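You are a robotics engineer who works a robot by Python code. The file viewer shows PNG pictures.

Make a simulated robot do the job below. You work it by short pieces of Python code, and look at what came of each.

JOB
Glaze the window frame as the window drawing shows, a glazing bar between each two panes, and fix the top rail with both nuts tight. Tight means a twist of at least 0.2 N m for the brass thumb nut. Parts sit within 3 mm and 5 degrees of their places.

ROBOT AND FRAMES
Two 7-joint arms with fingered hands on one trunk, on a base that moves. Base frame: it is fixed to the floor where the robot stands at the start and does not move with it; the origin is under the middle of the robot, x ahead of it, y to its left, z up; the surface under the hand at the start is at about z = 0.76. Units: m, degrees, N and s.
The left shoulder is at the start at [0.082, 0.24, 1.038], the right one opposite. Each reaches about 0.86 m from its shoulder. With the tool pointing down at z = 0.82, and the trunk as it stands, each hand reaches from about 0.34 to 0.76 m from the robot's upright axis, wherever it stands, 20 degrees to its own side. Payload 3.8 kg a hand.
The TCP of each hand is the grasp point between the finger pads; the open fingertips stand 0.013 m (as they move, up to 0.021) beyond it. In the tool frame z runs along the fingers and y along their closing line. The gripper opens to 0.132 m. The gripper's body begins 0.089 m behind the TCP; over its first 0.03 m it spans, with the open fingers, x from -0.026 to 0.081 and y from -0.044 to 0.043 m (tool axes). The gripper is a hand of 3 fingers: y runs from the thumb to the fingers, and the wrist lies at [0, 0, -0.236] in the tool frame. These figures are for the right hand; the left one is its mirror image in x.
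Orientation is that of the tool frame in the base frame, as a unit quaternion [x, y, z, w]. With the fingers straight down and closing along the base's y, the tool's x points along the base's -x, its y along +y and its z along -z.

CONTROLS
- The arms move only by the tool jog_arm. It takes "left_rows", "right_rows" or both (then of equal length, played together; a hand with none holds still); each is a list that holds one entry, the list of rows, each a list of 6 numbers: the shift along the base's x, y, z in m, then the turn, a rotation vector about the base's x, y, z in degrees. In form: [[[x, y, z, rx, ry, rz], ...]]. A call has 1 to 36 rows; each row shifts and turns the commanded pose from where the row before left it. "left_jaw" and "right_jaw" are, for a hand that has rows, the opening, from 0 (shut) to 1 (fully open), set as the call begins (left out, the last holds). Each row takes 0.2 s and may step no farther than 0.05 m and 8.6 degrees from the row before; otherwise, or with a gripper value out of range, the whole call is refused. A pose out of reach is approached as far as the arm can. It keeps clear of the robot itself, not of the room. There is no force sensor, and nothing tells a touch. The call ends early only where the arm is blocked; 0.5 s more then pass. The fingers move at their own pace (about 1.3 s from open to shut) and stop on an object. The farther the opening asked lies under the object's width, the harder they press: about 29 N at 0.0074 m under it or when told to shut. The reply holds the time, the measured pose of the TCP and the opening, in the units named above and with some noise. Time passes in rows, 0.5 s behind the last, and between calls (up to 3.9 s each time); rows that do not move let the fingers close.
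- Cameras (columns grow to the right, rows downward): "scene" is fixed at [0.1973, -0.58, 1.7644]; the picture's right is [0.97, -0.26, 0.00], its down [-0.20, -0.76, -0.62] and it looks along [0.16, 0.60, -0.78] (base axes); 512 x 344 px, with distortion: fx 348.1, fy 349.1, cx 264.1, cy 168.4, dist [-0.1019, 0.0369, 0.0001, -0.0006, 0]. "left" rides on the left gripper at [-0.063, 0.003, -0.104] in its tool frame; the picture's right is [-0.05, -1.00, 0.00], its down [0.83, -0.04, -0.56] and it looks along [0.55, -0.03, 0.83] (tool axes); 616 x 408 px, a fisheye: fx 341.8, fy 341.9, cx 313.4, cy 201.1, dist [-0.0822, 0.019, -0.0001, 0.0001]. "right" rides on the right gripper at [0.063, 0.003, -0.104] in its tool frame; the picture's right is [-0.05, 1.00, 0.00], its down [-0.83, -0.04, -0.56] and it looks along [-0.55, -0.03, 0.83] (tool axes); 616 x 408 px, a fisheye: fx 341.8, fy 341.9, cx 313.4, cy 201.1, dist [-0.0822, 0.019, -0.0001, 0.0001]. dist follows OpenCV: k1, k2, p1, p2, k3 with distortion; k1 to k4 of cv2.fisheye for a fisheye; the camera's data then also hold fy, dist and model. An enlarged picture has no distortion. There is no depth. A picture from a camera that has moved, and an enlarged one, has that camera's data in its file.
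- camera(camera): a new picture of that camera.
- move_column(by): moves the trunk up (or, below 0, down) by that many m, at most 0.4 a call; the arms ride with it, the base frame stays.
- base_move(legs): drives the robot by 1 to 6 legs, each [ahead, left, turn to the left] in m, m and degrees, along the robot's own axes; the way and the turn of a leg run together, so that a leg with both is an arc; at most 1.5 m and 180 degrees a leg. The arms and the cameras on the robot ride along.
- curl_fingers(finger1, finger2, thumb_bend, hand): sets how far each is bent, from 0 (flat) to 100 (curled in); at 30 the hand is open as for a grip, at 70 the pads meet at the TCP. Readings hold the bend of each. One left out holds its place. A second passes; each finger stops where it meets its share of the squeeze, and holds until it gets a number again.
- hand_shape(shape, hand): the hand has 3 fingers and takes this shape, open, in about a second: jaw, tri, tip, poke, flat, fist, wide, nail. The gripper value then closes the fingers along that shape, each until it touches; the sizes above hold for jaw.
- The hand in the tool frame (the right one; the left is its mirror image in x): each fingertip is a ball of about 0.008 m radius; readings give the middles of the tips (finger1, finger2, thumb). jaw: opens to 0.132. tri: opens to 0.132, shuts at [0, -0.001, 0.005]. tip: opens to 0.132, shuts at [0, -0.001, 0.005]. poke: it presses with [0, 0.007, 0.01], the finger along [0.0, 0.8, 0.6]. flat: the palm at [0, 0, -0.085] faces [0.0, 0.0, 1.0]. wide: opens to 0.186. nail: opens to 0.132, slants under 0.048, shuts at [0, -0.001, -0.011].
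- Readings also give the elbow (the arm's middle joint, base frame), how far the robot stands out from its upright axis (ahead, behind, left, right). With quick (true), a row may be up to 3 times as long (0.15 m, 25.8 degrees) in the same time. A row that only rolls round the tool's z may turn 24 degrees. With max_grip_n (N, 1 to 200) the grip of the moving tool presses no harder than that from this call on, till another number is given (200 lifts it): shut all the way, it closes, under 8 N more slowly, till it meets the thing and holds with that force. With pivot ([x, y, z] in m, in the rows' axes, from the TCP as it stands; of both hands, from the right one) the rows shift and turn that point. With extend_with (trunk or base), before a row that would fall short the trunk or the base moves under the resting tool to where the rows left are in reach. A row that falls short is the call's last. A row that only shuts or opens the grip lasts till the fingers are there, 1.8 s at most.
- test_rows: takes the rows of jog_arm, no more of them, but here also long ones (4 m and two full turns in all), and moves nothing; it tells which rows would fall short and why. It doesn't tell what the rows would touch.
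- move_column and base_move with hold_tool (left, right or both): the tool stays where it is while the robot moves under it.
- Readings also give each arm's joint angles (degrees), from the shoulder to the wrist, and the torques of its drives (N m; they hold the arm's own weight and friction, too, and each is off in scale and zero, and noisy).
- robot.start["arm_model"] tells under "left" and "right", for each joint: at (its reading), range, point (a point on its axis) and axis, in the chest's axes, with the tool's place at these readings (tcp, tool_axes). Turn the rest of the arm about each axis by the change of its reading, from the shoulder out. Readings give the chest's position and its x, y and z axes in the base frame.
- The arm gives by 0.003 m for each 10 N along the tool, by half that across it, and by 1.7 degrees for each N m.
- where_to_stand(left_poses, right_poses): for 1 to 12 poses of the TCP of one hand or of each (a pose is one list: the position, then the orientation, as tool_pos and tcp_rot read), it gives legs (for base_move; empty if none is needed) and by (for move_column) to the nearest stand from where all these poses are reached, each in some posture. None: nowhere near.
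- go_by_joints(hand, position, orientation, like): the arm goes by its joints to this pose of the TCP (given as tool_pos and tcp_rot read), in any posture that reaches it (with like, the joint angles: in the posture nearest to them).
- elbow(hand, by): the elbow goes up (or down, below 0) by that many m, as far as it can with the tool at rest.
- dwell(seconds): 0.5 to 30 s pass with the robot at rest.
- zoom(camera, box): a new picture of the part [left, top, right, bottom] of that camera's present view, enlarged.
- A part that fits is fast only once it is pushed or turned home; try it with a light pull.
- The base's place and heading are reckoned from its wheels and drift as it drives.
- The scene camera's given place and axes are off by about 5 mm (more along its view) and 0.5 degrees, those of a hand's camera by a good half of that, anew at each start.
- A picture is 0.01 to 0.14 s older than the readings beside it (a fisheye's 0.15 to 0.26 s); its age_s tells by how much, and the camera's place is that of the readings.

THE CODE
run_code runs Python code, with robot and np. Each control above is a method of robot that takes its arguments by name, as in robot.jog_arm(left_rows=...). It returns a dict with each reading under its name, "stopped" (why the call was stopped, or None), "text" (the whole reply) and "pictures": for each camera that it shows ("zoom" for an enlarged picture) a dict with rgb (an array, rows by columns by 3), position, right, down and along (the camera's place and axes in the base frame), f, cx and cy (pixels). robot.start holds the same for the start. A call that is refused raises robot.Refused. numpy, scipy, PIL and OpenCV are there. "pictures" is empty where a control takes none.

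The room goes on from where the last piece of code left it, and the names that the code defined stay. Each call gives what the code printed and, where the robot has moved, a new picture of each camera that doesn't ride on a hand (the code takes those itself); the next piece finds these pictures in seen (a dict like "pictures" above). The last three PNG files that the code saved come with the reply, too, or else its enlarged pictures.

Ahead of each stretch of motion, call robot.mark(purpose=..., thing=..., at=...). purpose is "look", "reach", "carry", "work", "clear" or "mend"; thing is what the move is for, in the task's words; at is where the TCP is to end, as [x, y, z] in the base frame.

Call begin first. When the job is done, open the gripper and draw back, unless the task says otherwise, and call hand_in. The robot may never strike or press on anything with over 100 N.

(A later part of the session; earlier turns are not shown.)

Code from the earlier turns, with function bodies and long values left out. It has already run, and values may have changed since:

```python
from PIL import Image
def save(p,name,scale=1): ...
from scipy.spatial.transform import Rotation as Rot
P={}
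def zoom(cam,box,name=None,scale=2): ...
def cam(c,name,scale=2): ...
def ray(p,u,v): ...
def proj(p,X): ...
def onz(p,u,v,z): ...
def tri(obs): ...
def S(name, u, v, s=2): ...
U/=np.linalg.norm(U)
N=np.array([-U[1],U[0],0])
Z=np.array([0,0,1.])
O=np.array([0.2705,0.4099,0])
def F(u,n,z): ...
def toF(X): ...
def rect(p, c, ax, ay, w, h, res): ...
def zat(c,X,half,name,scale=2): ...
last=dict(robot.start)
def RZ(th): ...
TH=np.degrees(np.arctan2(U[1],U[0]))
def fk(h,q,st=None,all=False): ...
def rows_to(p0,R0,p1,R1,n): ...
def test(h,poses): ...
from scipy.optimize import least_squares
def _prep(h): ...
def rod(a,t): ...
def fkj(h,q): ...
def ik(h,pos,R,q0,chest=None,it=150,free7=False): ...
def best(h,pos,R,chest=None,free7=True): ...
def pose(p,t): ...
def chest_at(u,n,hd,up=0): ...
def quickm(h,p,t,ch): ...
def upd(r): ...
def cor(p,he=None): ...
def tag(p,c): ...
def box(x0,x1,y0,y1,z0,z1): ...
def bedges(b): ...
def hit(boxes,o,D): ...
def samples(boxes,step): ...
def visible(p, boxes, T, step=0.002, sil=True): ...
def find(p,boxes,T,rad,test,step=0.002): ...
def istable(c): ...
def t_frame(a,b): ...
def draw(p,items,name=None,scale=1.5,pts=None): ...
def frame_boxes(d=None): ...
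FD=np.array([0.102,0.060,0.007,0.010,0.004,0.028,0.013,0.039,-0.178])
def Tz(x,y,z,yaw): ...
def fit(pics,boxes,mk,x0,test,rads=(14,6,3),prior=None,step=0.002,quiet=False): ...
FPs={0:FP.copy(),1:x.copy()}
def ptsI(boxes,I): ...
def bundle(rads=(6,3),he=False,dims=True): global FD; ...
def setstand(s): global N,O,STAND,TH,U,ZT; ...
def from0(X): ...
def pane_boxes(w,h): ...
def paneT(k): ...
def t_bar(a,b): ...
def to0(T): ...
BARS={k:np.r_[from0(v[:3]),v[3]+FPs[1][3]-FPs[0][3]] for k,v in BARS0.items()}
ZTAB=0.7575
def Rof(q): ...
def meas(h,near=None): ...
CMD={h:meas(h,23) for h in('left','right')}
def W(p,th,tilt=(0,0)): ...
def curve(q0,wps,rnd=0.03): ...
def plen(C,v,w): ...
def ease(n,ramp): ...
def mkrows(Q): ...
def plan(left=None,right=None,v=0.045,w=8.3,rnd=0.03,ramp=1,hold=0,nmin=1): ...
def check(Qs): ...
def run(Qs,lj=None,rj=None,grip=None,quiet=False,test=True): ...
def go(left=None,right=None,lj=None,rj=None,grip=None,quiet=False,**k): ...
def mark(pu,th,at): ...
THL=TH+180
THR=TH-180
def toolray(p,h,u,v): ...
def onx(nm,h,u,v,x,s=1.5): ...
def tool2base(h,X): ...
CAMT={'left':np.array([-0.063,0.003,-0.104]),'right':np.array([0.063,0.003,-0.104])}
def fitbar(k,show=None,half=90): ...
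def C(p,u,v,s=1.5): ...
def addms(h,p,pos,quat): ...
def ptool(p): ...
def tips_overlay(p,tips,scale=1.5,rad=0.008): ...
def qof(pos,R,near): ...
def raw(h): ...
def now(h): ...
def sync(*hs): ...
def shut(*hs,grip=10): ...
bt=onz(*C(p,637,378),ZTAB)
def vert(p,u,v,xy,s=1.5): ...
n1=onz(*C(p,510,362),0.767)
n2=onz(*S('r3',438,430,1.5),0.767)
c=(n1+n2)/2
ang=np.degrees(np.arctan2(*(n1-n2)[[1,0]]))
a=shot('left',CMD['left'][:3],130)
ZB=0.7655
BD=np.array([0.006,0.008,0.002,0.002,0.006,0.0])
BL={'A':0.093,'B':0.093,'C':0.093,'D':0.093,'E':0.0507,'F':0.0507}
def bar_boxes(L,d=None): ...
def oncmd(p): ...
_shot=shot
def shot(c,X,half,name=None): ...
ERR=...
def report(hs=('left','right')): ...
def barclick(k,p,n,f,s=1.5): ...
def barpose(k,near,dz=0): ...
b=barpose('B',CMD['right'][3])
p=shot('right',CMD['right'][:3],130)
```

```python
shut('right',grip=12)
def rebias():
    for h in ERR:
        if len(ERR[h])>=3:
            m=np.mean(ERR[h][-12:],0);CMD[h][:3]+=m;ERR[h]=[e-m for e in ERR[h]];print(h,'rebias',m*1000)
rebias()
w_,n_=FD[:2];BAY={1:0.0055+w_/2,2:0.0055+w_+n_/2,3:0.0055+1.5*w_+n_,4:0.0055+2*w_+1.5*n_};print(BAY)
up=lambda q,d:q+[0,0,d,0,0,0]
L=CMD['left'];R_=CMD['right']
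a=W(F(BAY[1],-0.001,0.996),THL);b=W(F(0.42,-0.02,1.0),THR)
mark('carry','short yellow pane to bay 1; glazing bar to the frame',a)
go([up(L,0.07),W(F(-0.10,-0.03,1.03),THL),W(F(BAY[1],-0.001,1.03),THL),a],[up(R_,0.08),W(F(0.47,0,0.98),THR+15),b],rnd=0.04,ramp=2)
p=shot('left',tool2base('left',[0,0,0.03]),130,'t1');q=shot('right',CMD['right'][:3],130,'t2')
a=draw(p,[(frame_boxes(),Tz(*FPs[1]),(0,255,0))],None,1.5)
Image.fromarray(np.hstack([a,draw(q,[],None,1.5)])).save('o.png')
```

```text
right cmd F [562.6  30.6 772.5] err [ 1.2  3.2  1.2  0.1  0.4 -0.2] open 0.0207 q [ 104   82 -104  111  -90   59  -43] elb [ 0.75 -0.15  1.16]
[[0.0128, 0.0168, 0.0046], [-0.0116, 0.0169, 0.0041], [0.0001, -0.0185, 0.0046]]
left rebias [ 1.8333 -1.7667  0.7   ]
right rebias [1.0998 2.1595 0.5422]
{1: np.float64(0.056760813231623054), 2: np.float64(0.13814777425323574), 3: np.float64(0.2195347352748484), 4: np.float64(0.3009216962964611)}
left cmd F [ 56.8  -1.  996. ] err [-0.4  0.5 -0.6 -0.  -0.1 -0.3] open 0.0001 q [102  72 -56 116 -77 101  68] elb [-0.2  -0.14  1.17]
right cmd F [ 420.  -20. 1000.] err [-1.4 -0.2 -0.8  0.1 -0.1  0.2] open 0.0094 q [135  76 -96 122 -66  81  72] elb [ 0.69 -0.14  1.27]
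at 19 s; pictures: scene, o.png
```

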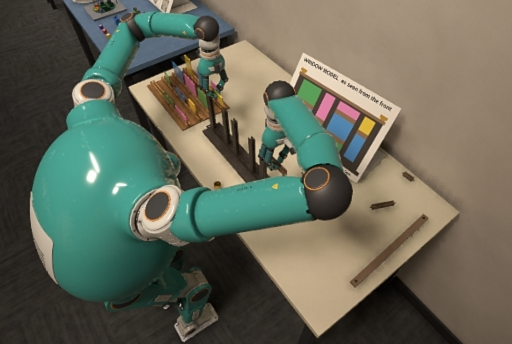

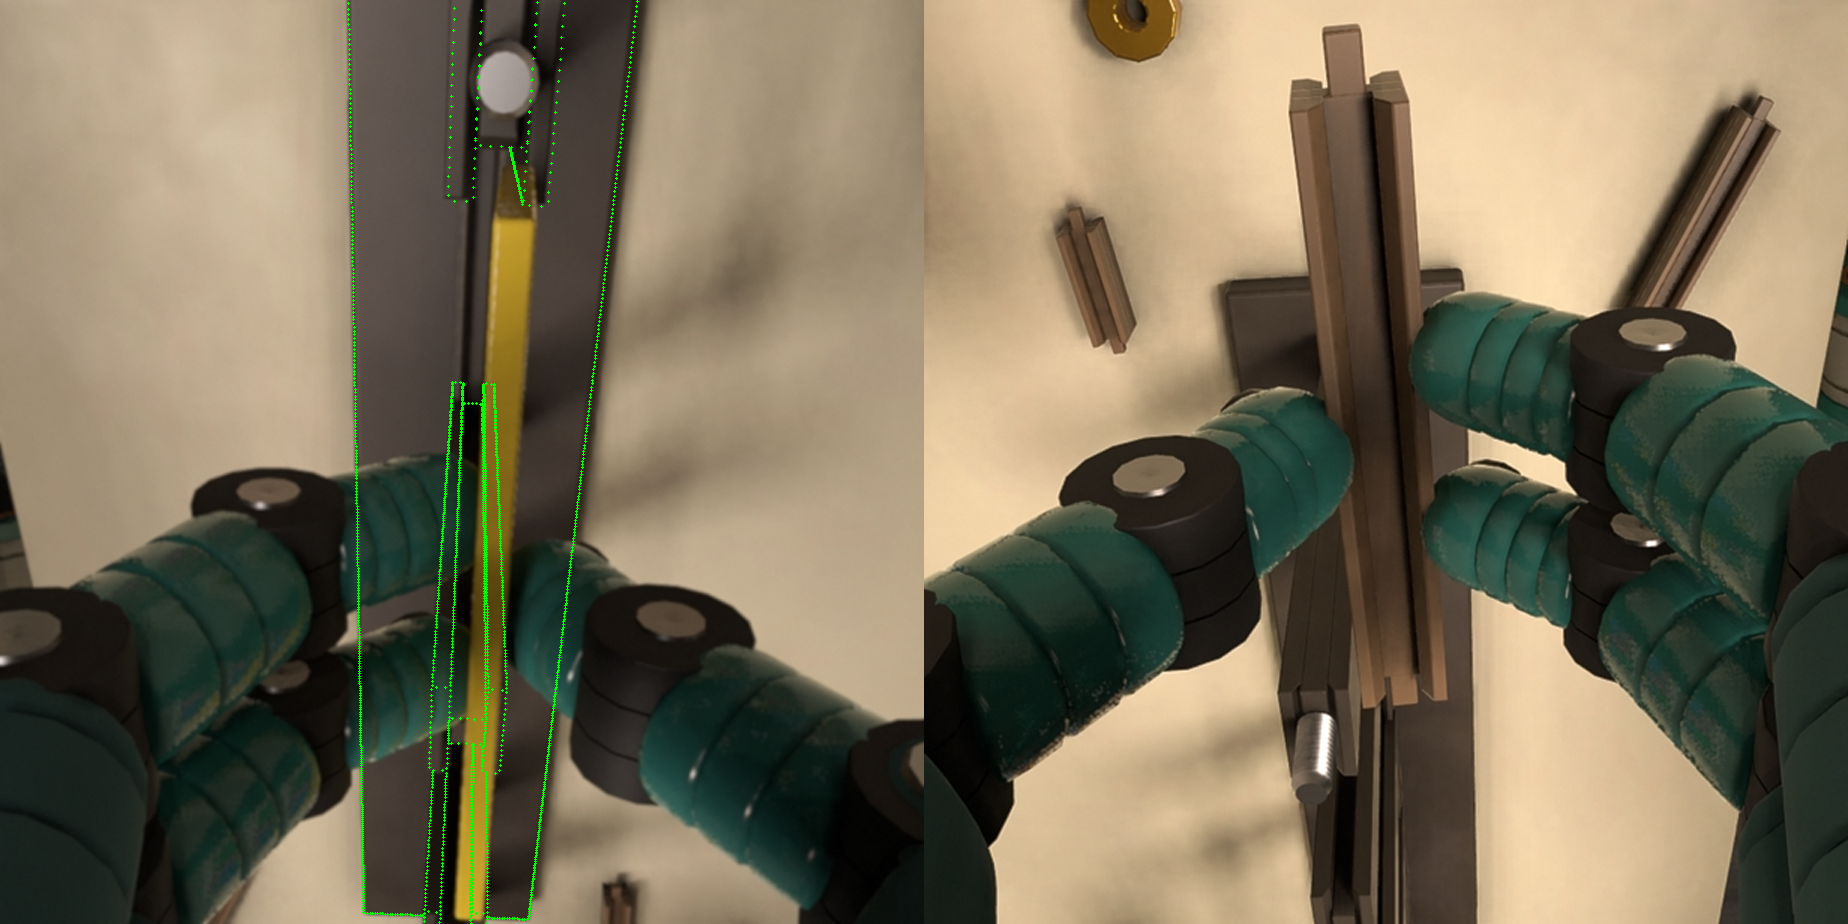

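```python
def ends(h,Xn,Xf,half=45,items=(),s=1.3):
    p=shot(h,Xn,half,'n_');q=shot(h,Xf,half,'f_')
    Image.fromarray(np.hstack([draw(p,items,None,s),draw(q,items,None,s)])).save('o.png');return p,q
p,q=ends('left',F(0.012,0,0.97),F(0.105,0,0.975),55,[(frame_boxes(),Tz(*FPs[1]),(0,255,0))],1.5)
```

```text
at 19 s; pictures: o.png
```

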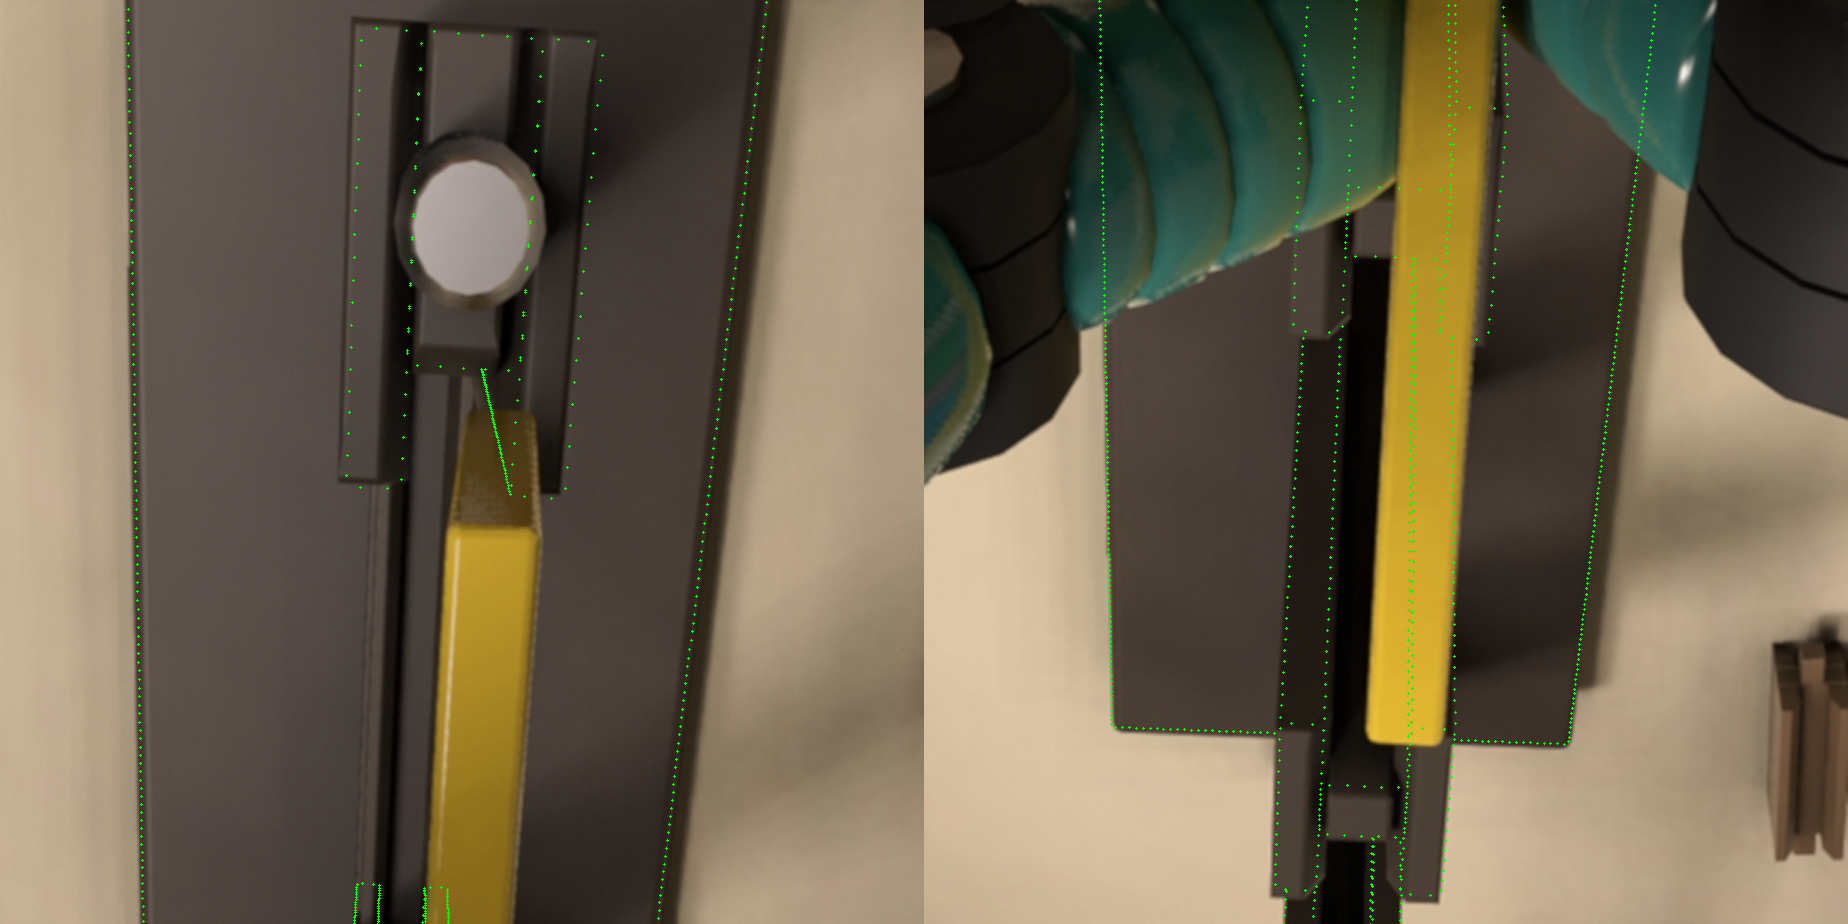

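```python
def RF(): return Rot.from_euler('z',TH,degrees=True)
def objT(x): # x: u,n,z, turns about u,n,z (deg), in frame axes
    return (RF()*Rot.from_rotvec(np.radians(x[3:]))).as_matrix(),F(*x[:3])
def pnp(obs,x0,sig=(.004,.004,.004,5,2,5),px=1.0):
    x0=np.array(x0,float)
    def f(x):
        R,t=objT(x);return np.concatenate([(proj(p,R@np.array(X)+t)-[u,v])/px for X,(p,u,v) in obs]+[(x-x0)/sig])
    s=least_squares(f,x0,x_scale='jac');cov=np.linalg.inv(s.jac.T@s.jac)
    k=[1e3,1e3,1e3,1,1,1];print('pose',np.round(s.x*k,2),'+-',np.round(np.sqrt(np.diag(cov))*k,2),'res',np.round(s.fun[:-6],1));return s.x
def side(h): return float(np.sign((Rof(CMD[h]).apply(CAMT[h]))@U))  # which end of a part is near the camera
def panefit(h,p,q,nt,nb,ft,L,H,s=1.5):
    e=side(h)*L/2;c=toF(CMD[h][:3])
    return pnp([([e,0,H],C(p,*nt,s)),([e,0,0],C(p,*nb,s)),([-e,0,H],C(q,*ft,s))],[c[0],c[1],c[2]+0.0035-H,0,0,0],sig=(.003,.003,.003,8,1.5,5))
x=panefit('left',p,q,(494,529),(501,411),(1405-924,743),0.093,0.04)
for nm,pp,uv in [('postL',p,[(338,481),(560,493),(353,17),(598,36)]),('post3',q,[(1271-924,897),(1439-924,902)])]:
    print(nm,[np.round(toF(onz(*C(pp,*a),ZT))*1000,1) for a in uv])
print(toF(onz(*C(p,473,227),0.9675))*1000)
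```

```text
pose [ 55.91   2.19 961.23   2.39  -0.3    0.18] +- [0.1  0.1  0.16 0.15 0.13 0.06] res [ 0.  0. -0.  0. -0. -0.]
postL [array([ 15.3,  -7.5, 949.3]), array([ 15.2,   6.7, 949.3]), array([ -8.9,  -7.4, 949.3]), array([ -8.8,   6.6, 949.3])]
post3 [array([179.3,  -7.2, 949.3]), array([179.2,   6.9, 949.3])]
[  0.0736  -0.3612 967.5   ]
at 19 s; pictures: none, as the robot has not moved
```

```python
GRIP={}
def setgrip(h,x):
    R,t=objT(x);Rt=Rof(CMD[h]).as_matrix();GRIP[h]=(Rt.T@R,Rt.T@(t-CMD[h][:3]));print('in hand',GRIP[h][1]*1000)
def toolfor(h,x):
    R,t=objT(np.array(x,float));Rg,tg=GRIP[h];Rt=R@Rg.T;return qof(t-Rt@tg,Rot.from_matrix(Rt),CMD[h][3])
def heldT(h):
    Rt=Rof(CMD[h]).as_matrix();return Rt@GRIP[h][0],CMD[h][:3]+Rt@GRIP[h][1]
setgrip('left',x)
a=toolfor('left',[0.0567,-0.0003,ZT+0.004,0,0,0]);b=a.copy();b[2]=0.883
mark('work','short yellow pane into bay 1',b)
Q1=plan([a,up(a,-0.016)],v=0.008,rnd=0.003)['left'];CMD0=CMD['left'].copy();CMD['left']=Q1[-1]
Q2=plan([b],v=0.022)['left'];CMD['left']=CMD0
run({'left':np.vstack([Q1,Q2[1:]])})
p=shot('left',tool2base('left',[0,0,0.02]),140);q=shot('scene',F(0.06,0,0.88),35)
it=[(frame_boxes(),Tz(*FPs[1]),(0,255,0)),([box(-.0465,.0465,-.002,.002,0,.04)],heldT('left'),(255,0,255))]
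draw(p,it[1:],'o',1.3);draw(q,[],'o2',2);
```

```text
in hand [-0.8519 -3.186  34.7707]
left cmd F [ 57.7  -2.  883. ] err [ 0.7  0.9  6.8  0.1  0.2 -0.5] open 0.0001 q [ 93  69 -63 117 -87  92  67] elb [-0.2  -0.13  1.12]
at 21 s; pictures: scene, o.png, o2.png
```

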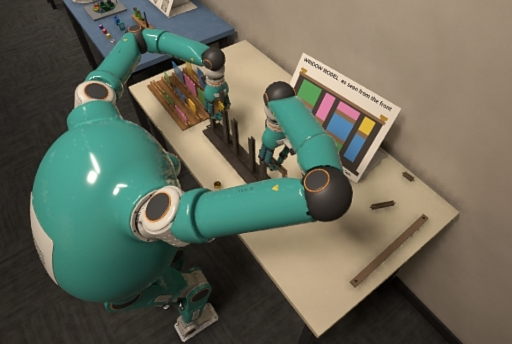

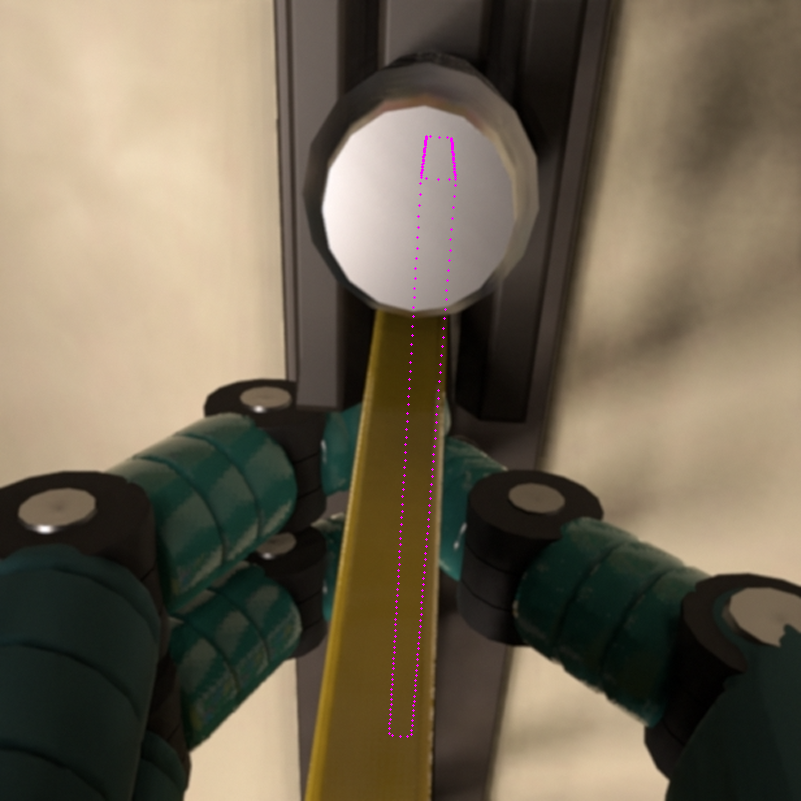

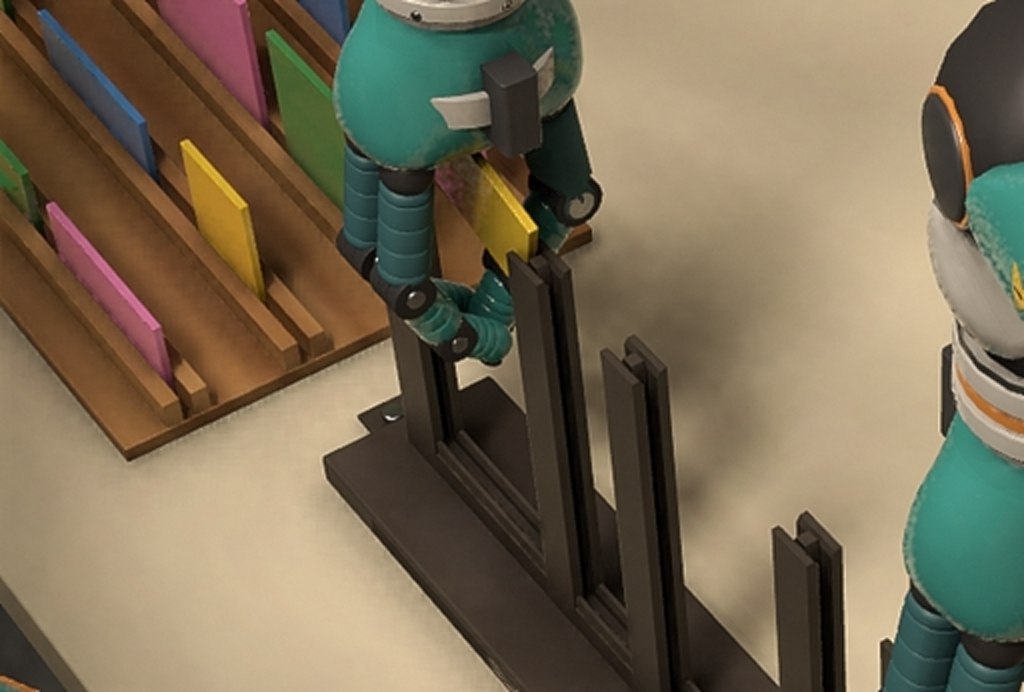

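```python
print(last['left_joint torques'],last['left_fingertips'])
cam('left','l3',1.5)
q=shot('scene',F(0.06,0,0.95),14,'s4');draw(q,[],'o',2.4)
p=shot('right',F(0.06,0,0.95),35,'r4');draw(p,[],'o2',1.5);
```

```text
[7.08, 2.7, 1.43, 0.31, 0.13, -0.33, -0.12] [[-0.0121, 0.0024, 0.0045], [0.0117, 0.003, 0.0041], [0.0005, -0.0039, 0.0038]]
at 21 s; pictures: l3.png, o.png, o2.png
```

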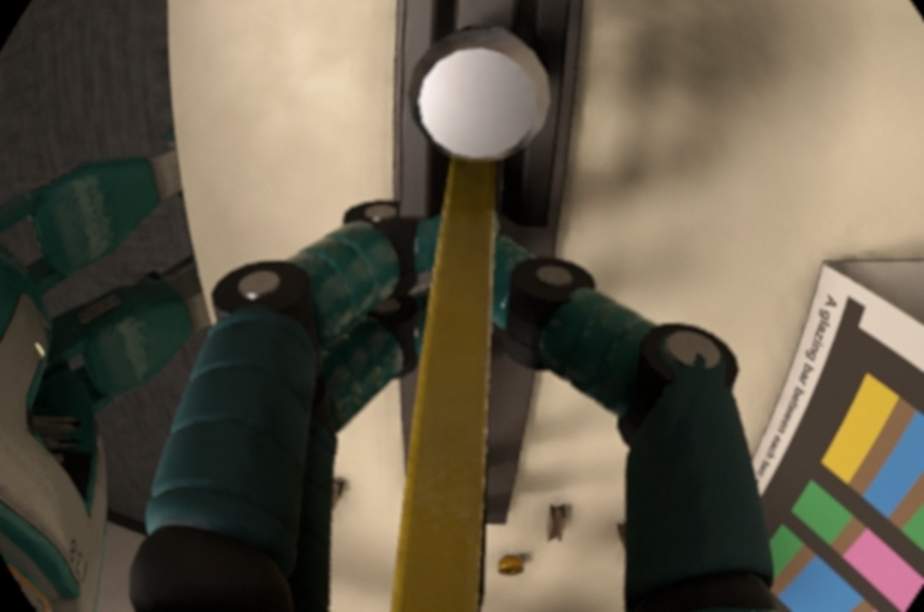

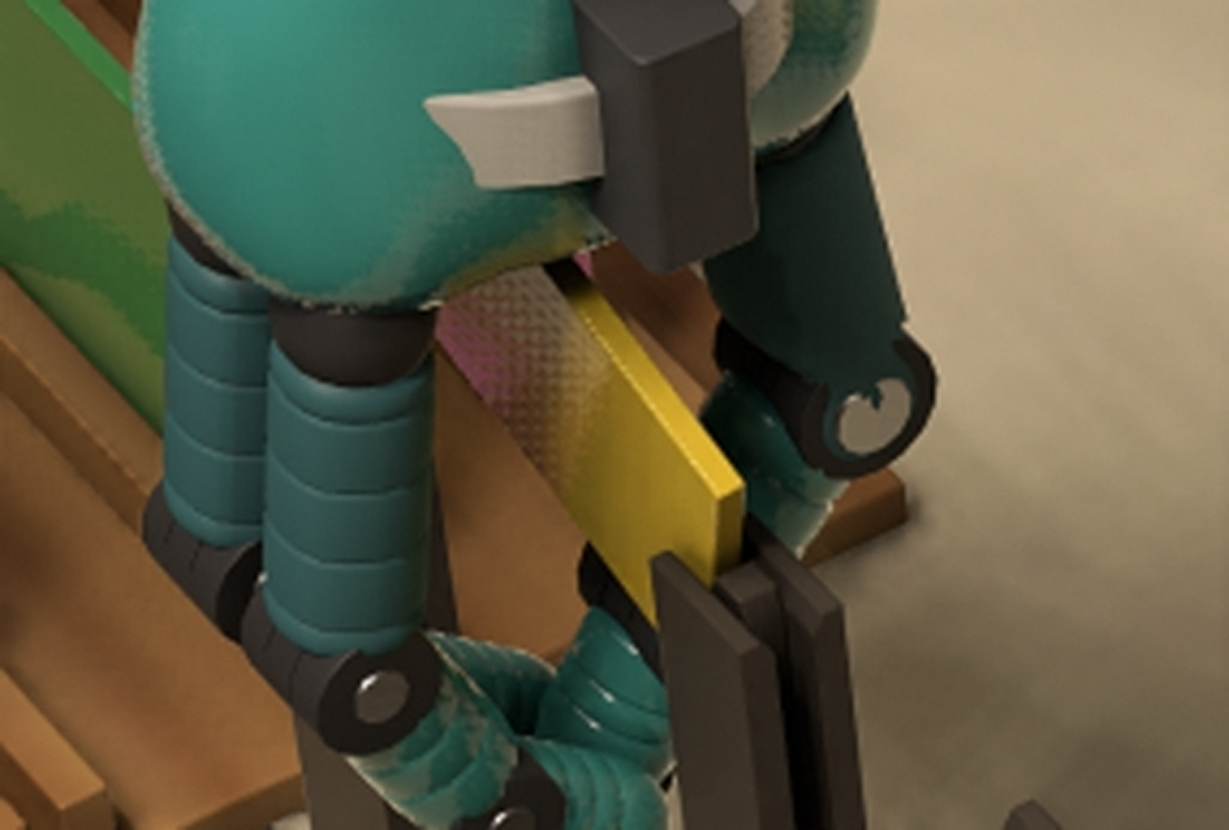

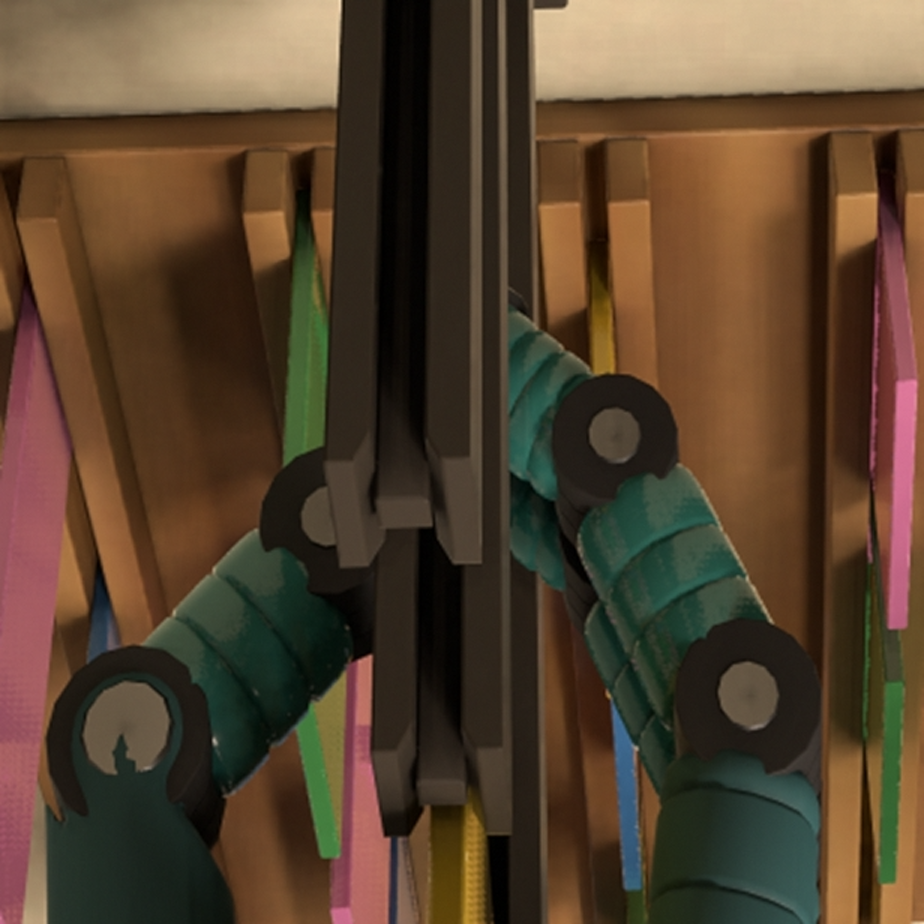

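```python
SV=[shot('scene',F(u,0,0.86),27) for u in (0.08,0.27)]
def mkS(x): return (Rot.from_rotvec(x[3:])*RF()).as_matrix(),F(0,0,ZT)+x[:3]
# start from a click on post 2's top
o,d=ray(*S('s4',741,586,2.4));X=F(0.108,0,ZT);x0=np.r_[(o+d*((X-o)@d))-X,0,0,0];print(x0)
x=fit(SV,frame_boxes(),mkS,x0,t_frame,rads=(8,4,3));print(x*1000)
Rs,ts=mkS(x);Rc=RF().as_matrix()@Rs.T;tc=F(0,0,ZT)-Rc@ts
SC=[Rc,tc]
_cor=cor
def cor(p,he=None):
    if p.get('cam')=='scene':
        q=dict(p);q['position']=SC[0]@p['position']+SC[1]
        for k in('right','down','along'): q[k]=SC[0]@p[k]
        q['cam']=None;return q
    return _cor(p,he)
def onn(p,u,v,n=0):
    o,d=ray(p,u,v);return toF(o+d*((n-(o-O)@N)/(d@N)))*1000
for uv in [(722,498),(570,290),(655,628),(440,335),(711,587)]: print(onn(*C(P['s4'],*uv,2.4),-0.002))
p=shot('right',F(0.06,0,0.99),35,'r4');a=draw(p,[(frame_boxes(),Tz(*FPs[1]),(0,255,0))],None,1.3)
b=draw(SV[0],[(frame_boxes(),Tz(*FPs[1]),(0,255,0))],None,2.3)
Image.fromarray(a).save('o.png');Image.fromarray(b).save('o2.png')
```

```text
[-0.0094  0.0059  0.0054  0.      0.      0.    ]
n [345, 353] med px 0.12
[-9.2673  1.6849 10.4507  5.178   0.5433 -4.3881]
[109.2375  -2.     964.3526]
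[ 77.7355  -2.     973.5211]
[ 88.2804  -2.     928.6934]
[ 41.8363  -2.     941.5315]
[103.8456  -2.     946.6757]
at 21 s; pictures: o.png, o2.png
```

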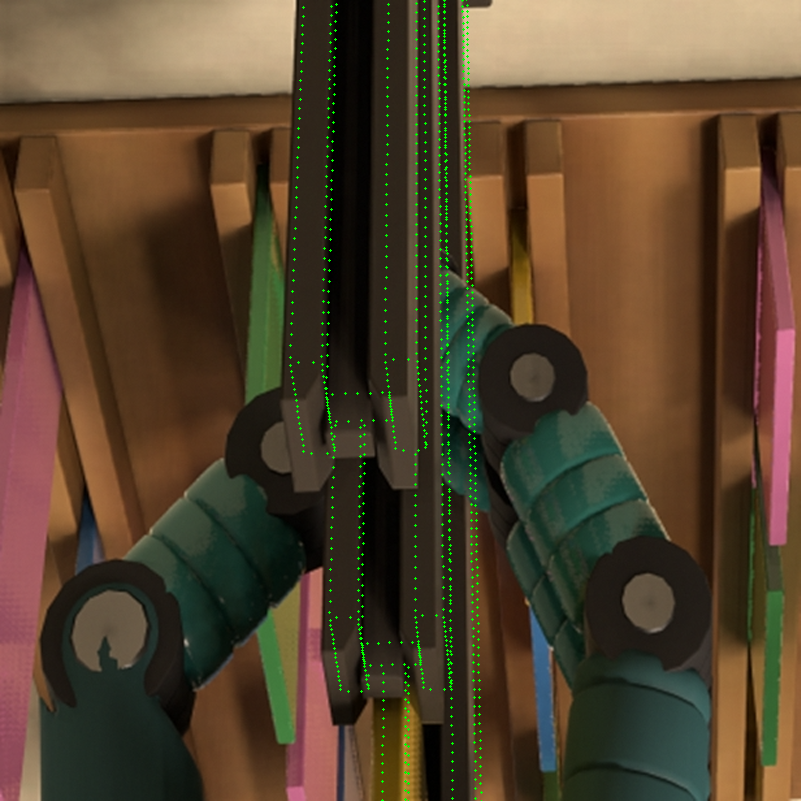

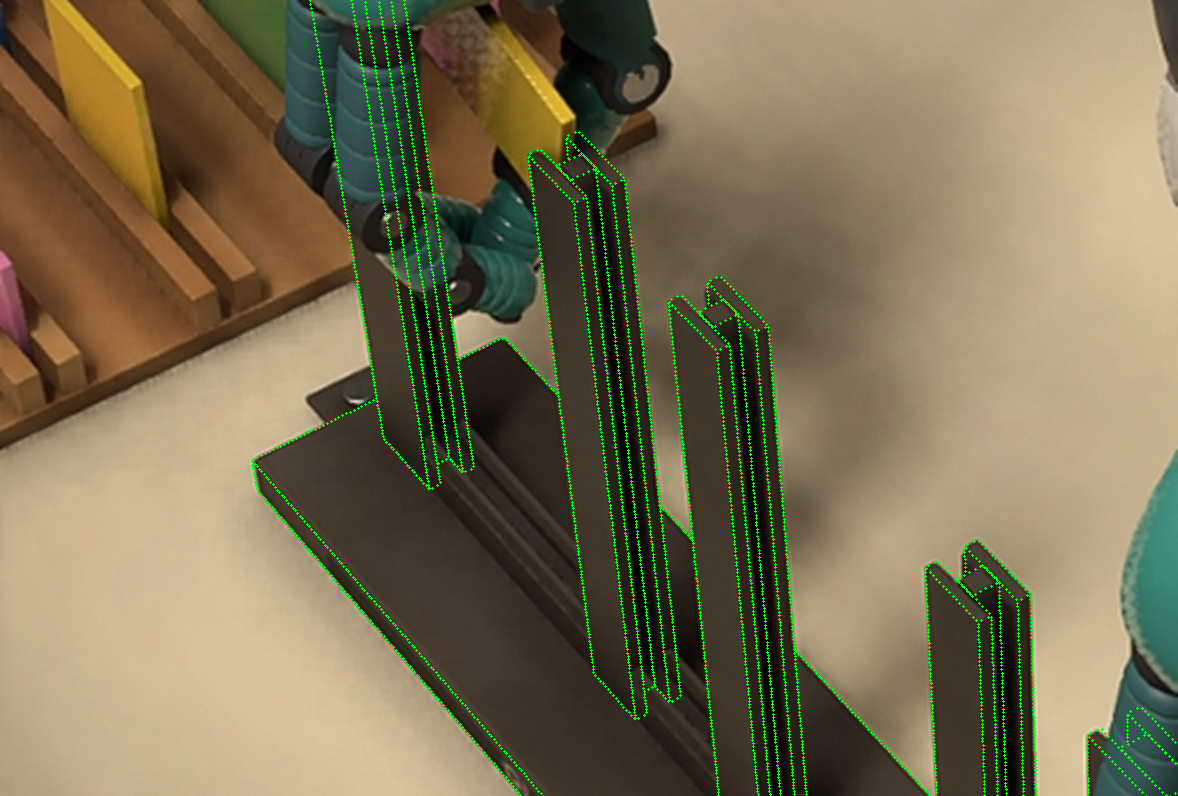

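```python
def tiltF(au=0,an=0): return (au*U+an*N)[:2]
g=W(F(0.0632,0.0002,0.9727),THL,tiltF(0,15.7))
mark('mend','short yellow pane',g)
L=CMD['left']
go([up(L,0.012),W(F(0.058,0,0.92),THL),g],lj=0.02,v=0.015,w=3,rnd=0.01,ramp=2)
q=shot('scene',F(0.06,0,0.96),17,'s4');draw(q,[],'o',2.4)
p=shot('left',CMD['left'][:3],150,'t1');draw(p,[],'o2',1.3);
```

```text
left cmd F [ 63.2   0.2 972.7] err [-0.3  1.6  0.4 -0.1 -0.1 -0.4] open 0.0196 q [114  64 -73 115 -81 106  75] elb [-0.16 -0.11  1.19]
at 24 s; pictures: scene, o.png, o2.png
```

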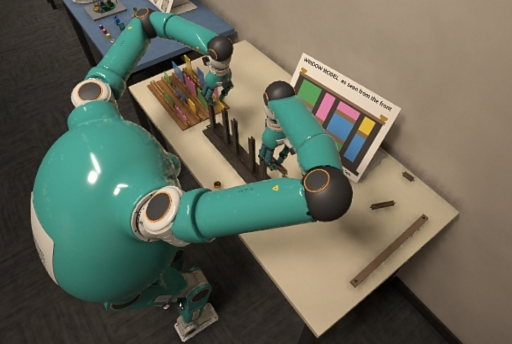

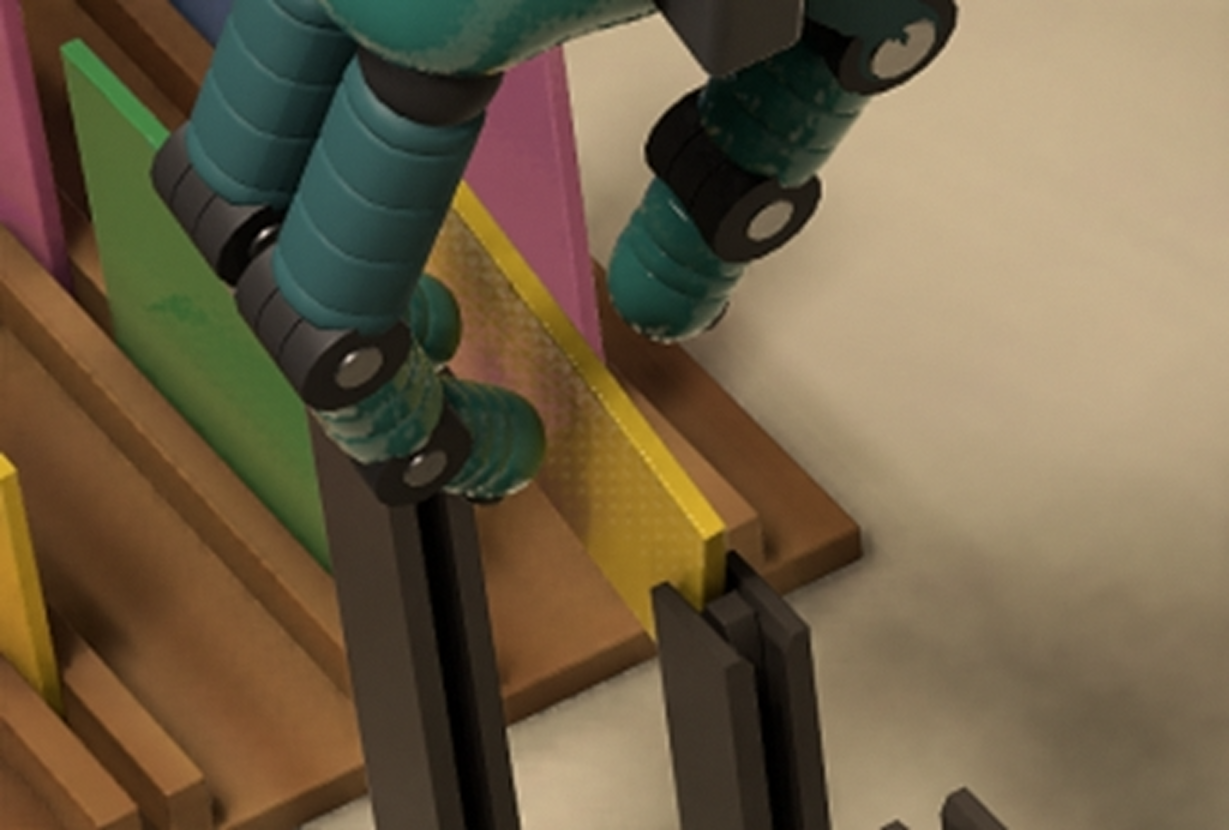

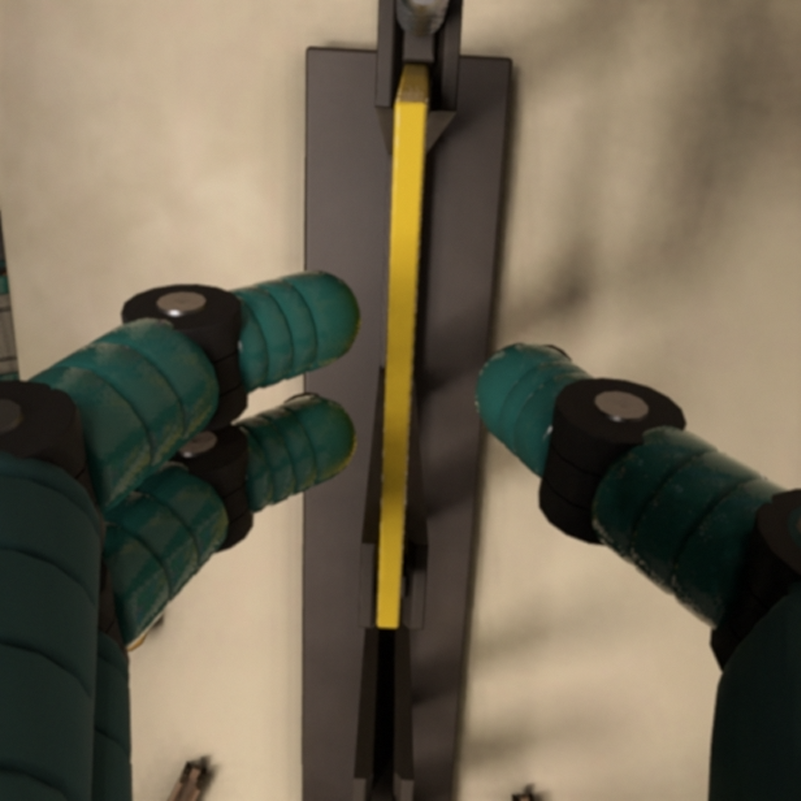

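```python
for uv in [(706,541),(450,205),(654,640),(520,455)]: print(onn(*C(P['s4'],*uv,2.4),-0.002))
p,q=ends('left',F(0.01,0,0.952),F(0.108,0,0.96),35,[],1.5)
```

```text
[107.4712  -2.     962.4587]
[ 41.6876  -2.     978.3296]
[ 87.7274  -2.     929.1928]
[ 52.7599  -2.     939.4263]
at 24 s; pictures: o.png
```

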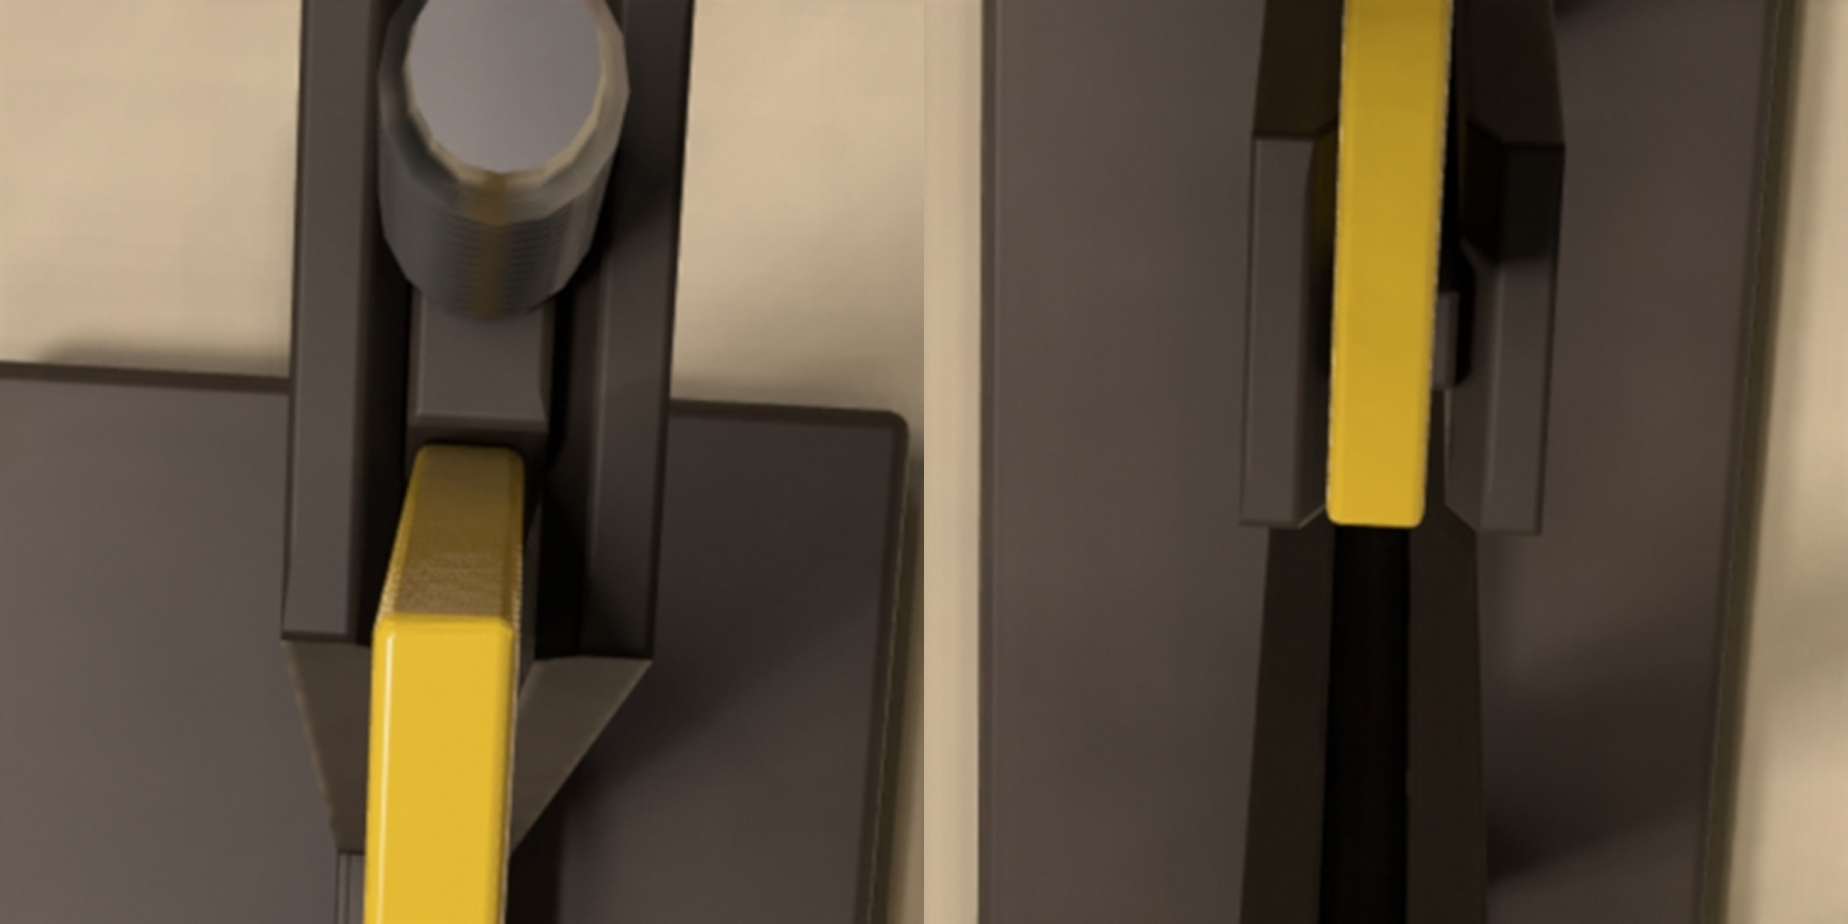

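```python
Ls,Hs=0.093,0.039
x=pnp([([-Ls/2,0,Hs],C(p,444,617)),([-Ls/2,0,0],C(p,472,447)),([Ls/2,0,Hs],C(q,1376-924,525))],[0.0535,0,0.938,0,15,0],sig=(.003,.003,.003,8,1.5,5))
R,t=objT(x);top=R@np.array([0,0,Hs-0.0045])+t;print(toF(top)*1000, Rof(CMD['left']).inv().apply(top-CMD['left'][:3])*1000)
for nm,pp,uv in [('postL',p,[(281,635),(653,658),(416,414),(543,422)]),('post2',q,[(1253-924,137),(1566-924,144),(1240-924,522),(1540-924,535)])]:
    print(nm,[np.round(toF(onz(*C(pp,*a),ZT))*1000,1) for a in uv])
```

```text
pose [ 54.33   0.05 938.57   1.87  14.6    0.18] +- [0.05 0.07 0.12 0.1  0.08 0.04] res [ 0.  0. -0. -0. -0. -0.]
[ 63.0301  -1.0482 971.9385] [0.0425 1.2482 0.7791]
postL [array([ 16. ,  -7.1, 949.3]), array([ 16.1,   7. , 949.3]), array([  8.2,  -2.4, 949.3]), array([  8.2,   2.3, 949.3])]
post2 [array([ 99.1,  -7. , 949.3]), array([ 98.8,   7.1, 949.3]), array([118.9,  -7. , 949.3]), array([119. ,   7.1, 949.3])]
at 24 s; pictures: none, as the robot has not moved
```

```python
g=CMD['left'].copy();g[:3]+=-0.0025*N-0.0008*Z
go([g],v=0.004,quiet=True)
def shut(*hs,grip=10,n=3):
    r=upd(robot.jog_arm(**{h+'_rows':[[[0,0,0,0,0,0]]*n] for h in hs},**{h+'_jaw':0 for h in hs},max_grip_n=grip));report(hs)
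    for h in hs: print(last[h+'_fingertips'])
shut('left',grip=30)
setgrip('left',x)
c0=np.array([x[0]-0.0465*np.cos(np.radians(14.6)),x[2]+0.0465*np.sin(np.radians(14.6))]);print(c0)
wp=[]
for s in np.linspace(0.2,1,5):
    an=14.6*(1-s);c=c0+s*(np.array([0.011,ZT+0.003])-c0)
    wp.append(toolfor('left',[c[0]+0.0465*np.cos(np.radians(an)),0,c[1]-0.0465*np.sin(np.radians(an)),1.87*(1-s),an,0]))
go(wp,v=0.01,w=3,rnd=0.002)
p,q=ends('left',F(0.01,0,0.96),F(0.105,0,0.972),50,[],1.5)
s=shot('scene',F(0.06,0,0.965),14,'s4');draw(s,[],'o2',2);
```

```text
left cmd F [ 63.2  -2.3 971.9] err [-0.6  0.5 -0.8 -0.  -0.2 -0.1] open 0.0002 q [117  64 -77 116 -80 103  75] elb [-0.15 -0.11  1.2 ]
[[-0.0119, 0.0065, 0.0066], [0.0123, 0.0067, 0.0056], [0.0002, -0.0075, 0.004]]
in hand [ 0.4834 -2.3496 34.4852]
[0.0093 0.9503]
left cmd F [ 57.7  -1.3 986.9] err [ 0.1  2.   0.1  0.1 -0.3 -0.2] open 0.0002 q [113  74 -70 115 -73  95  65] elb [-0.2  -0.14  1.2 ]
at 28 s; pictures: scene, o.png, o2.png
```

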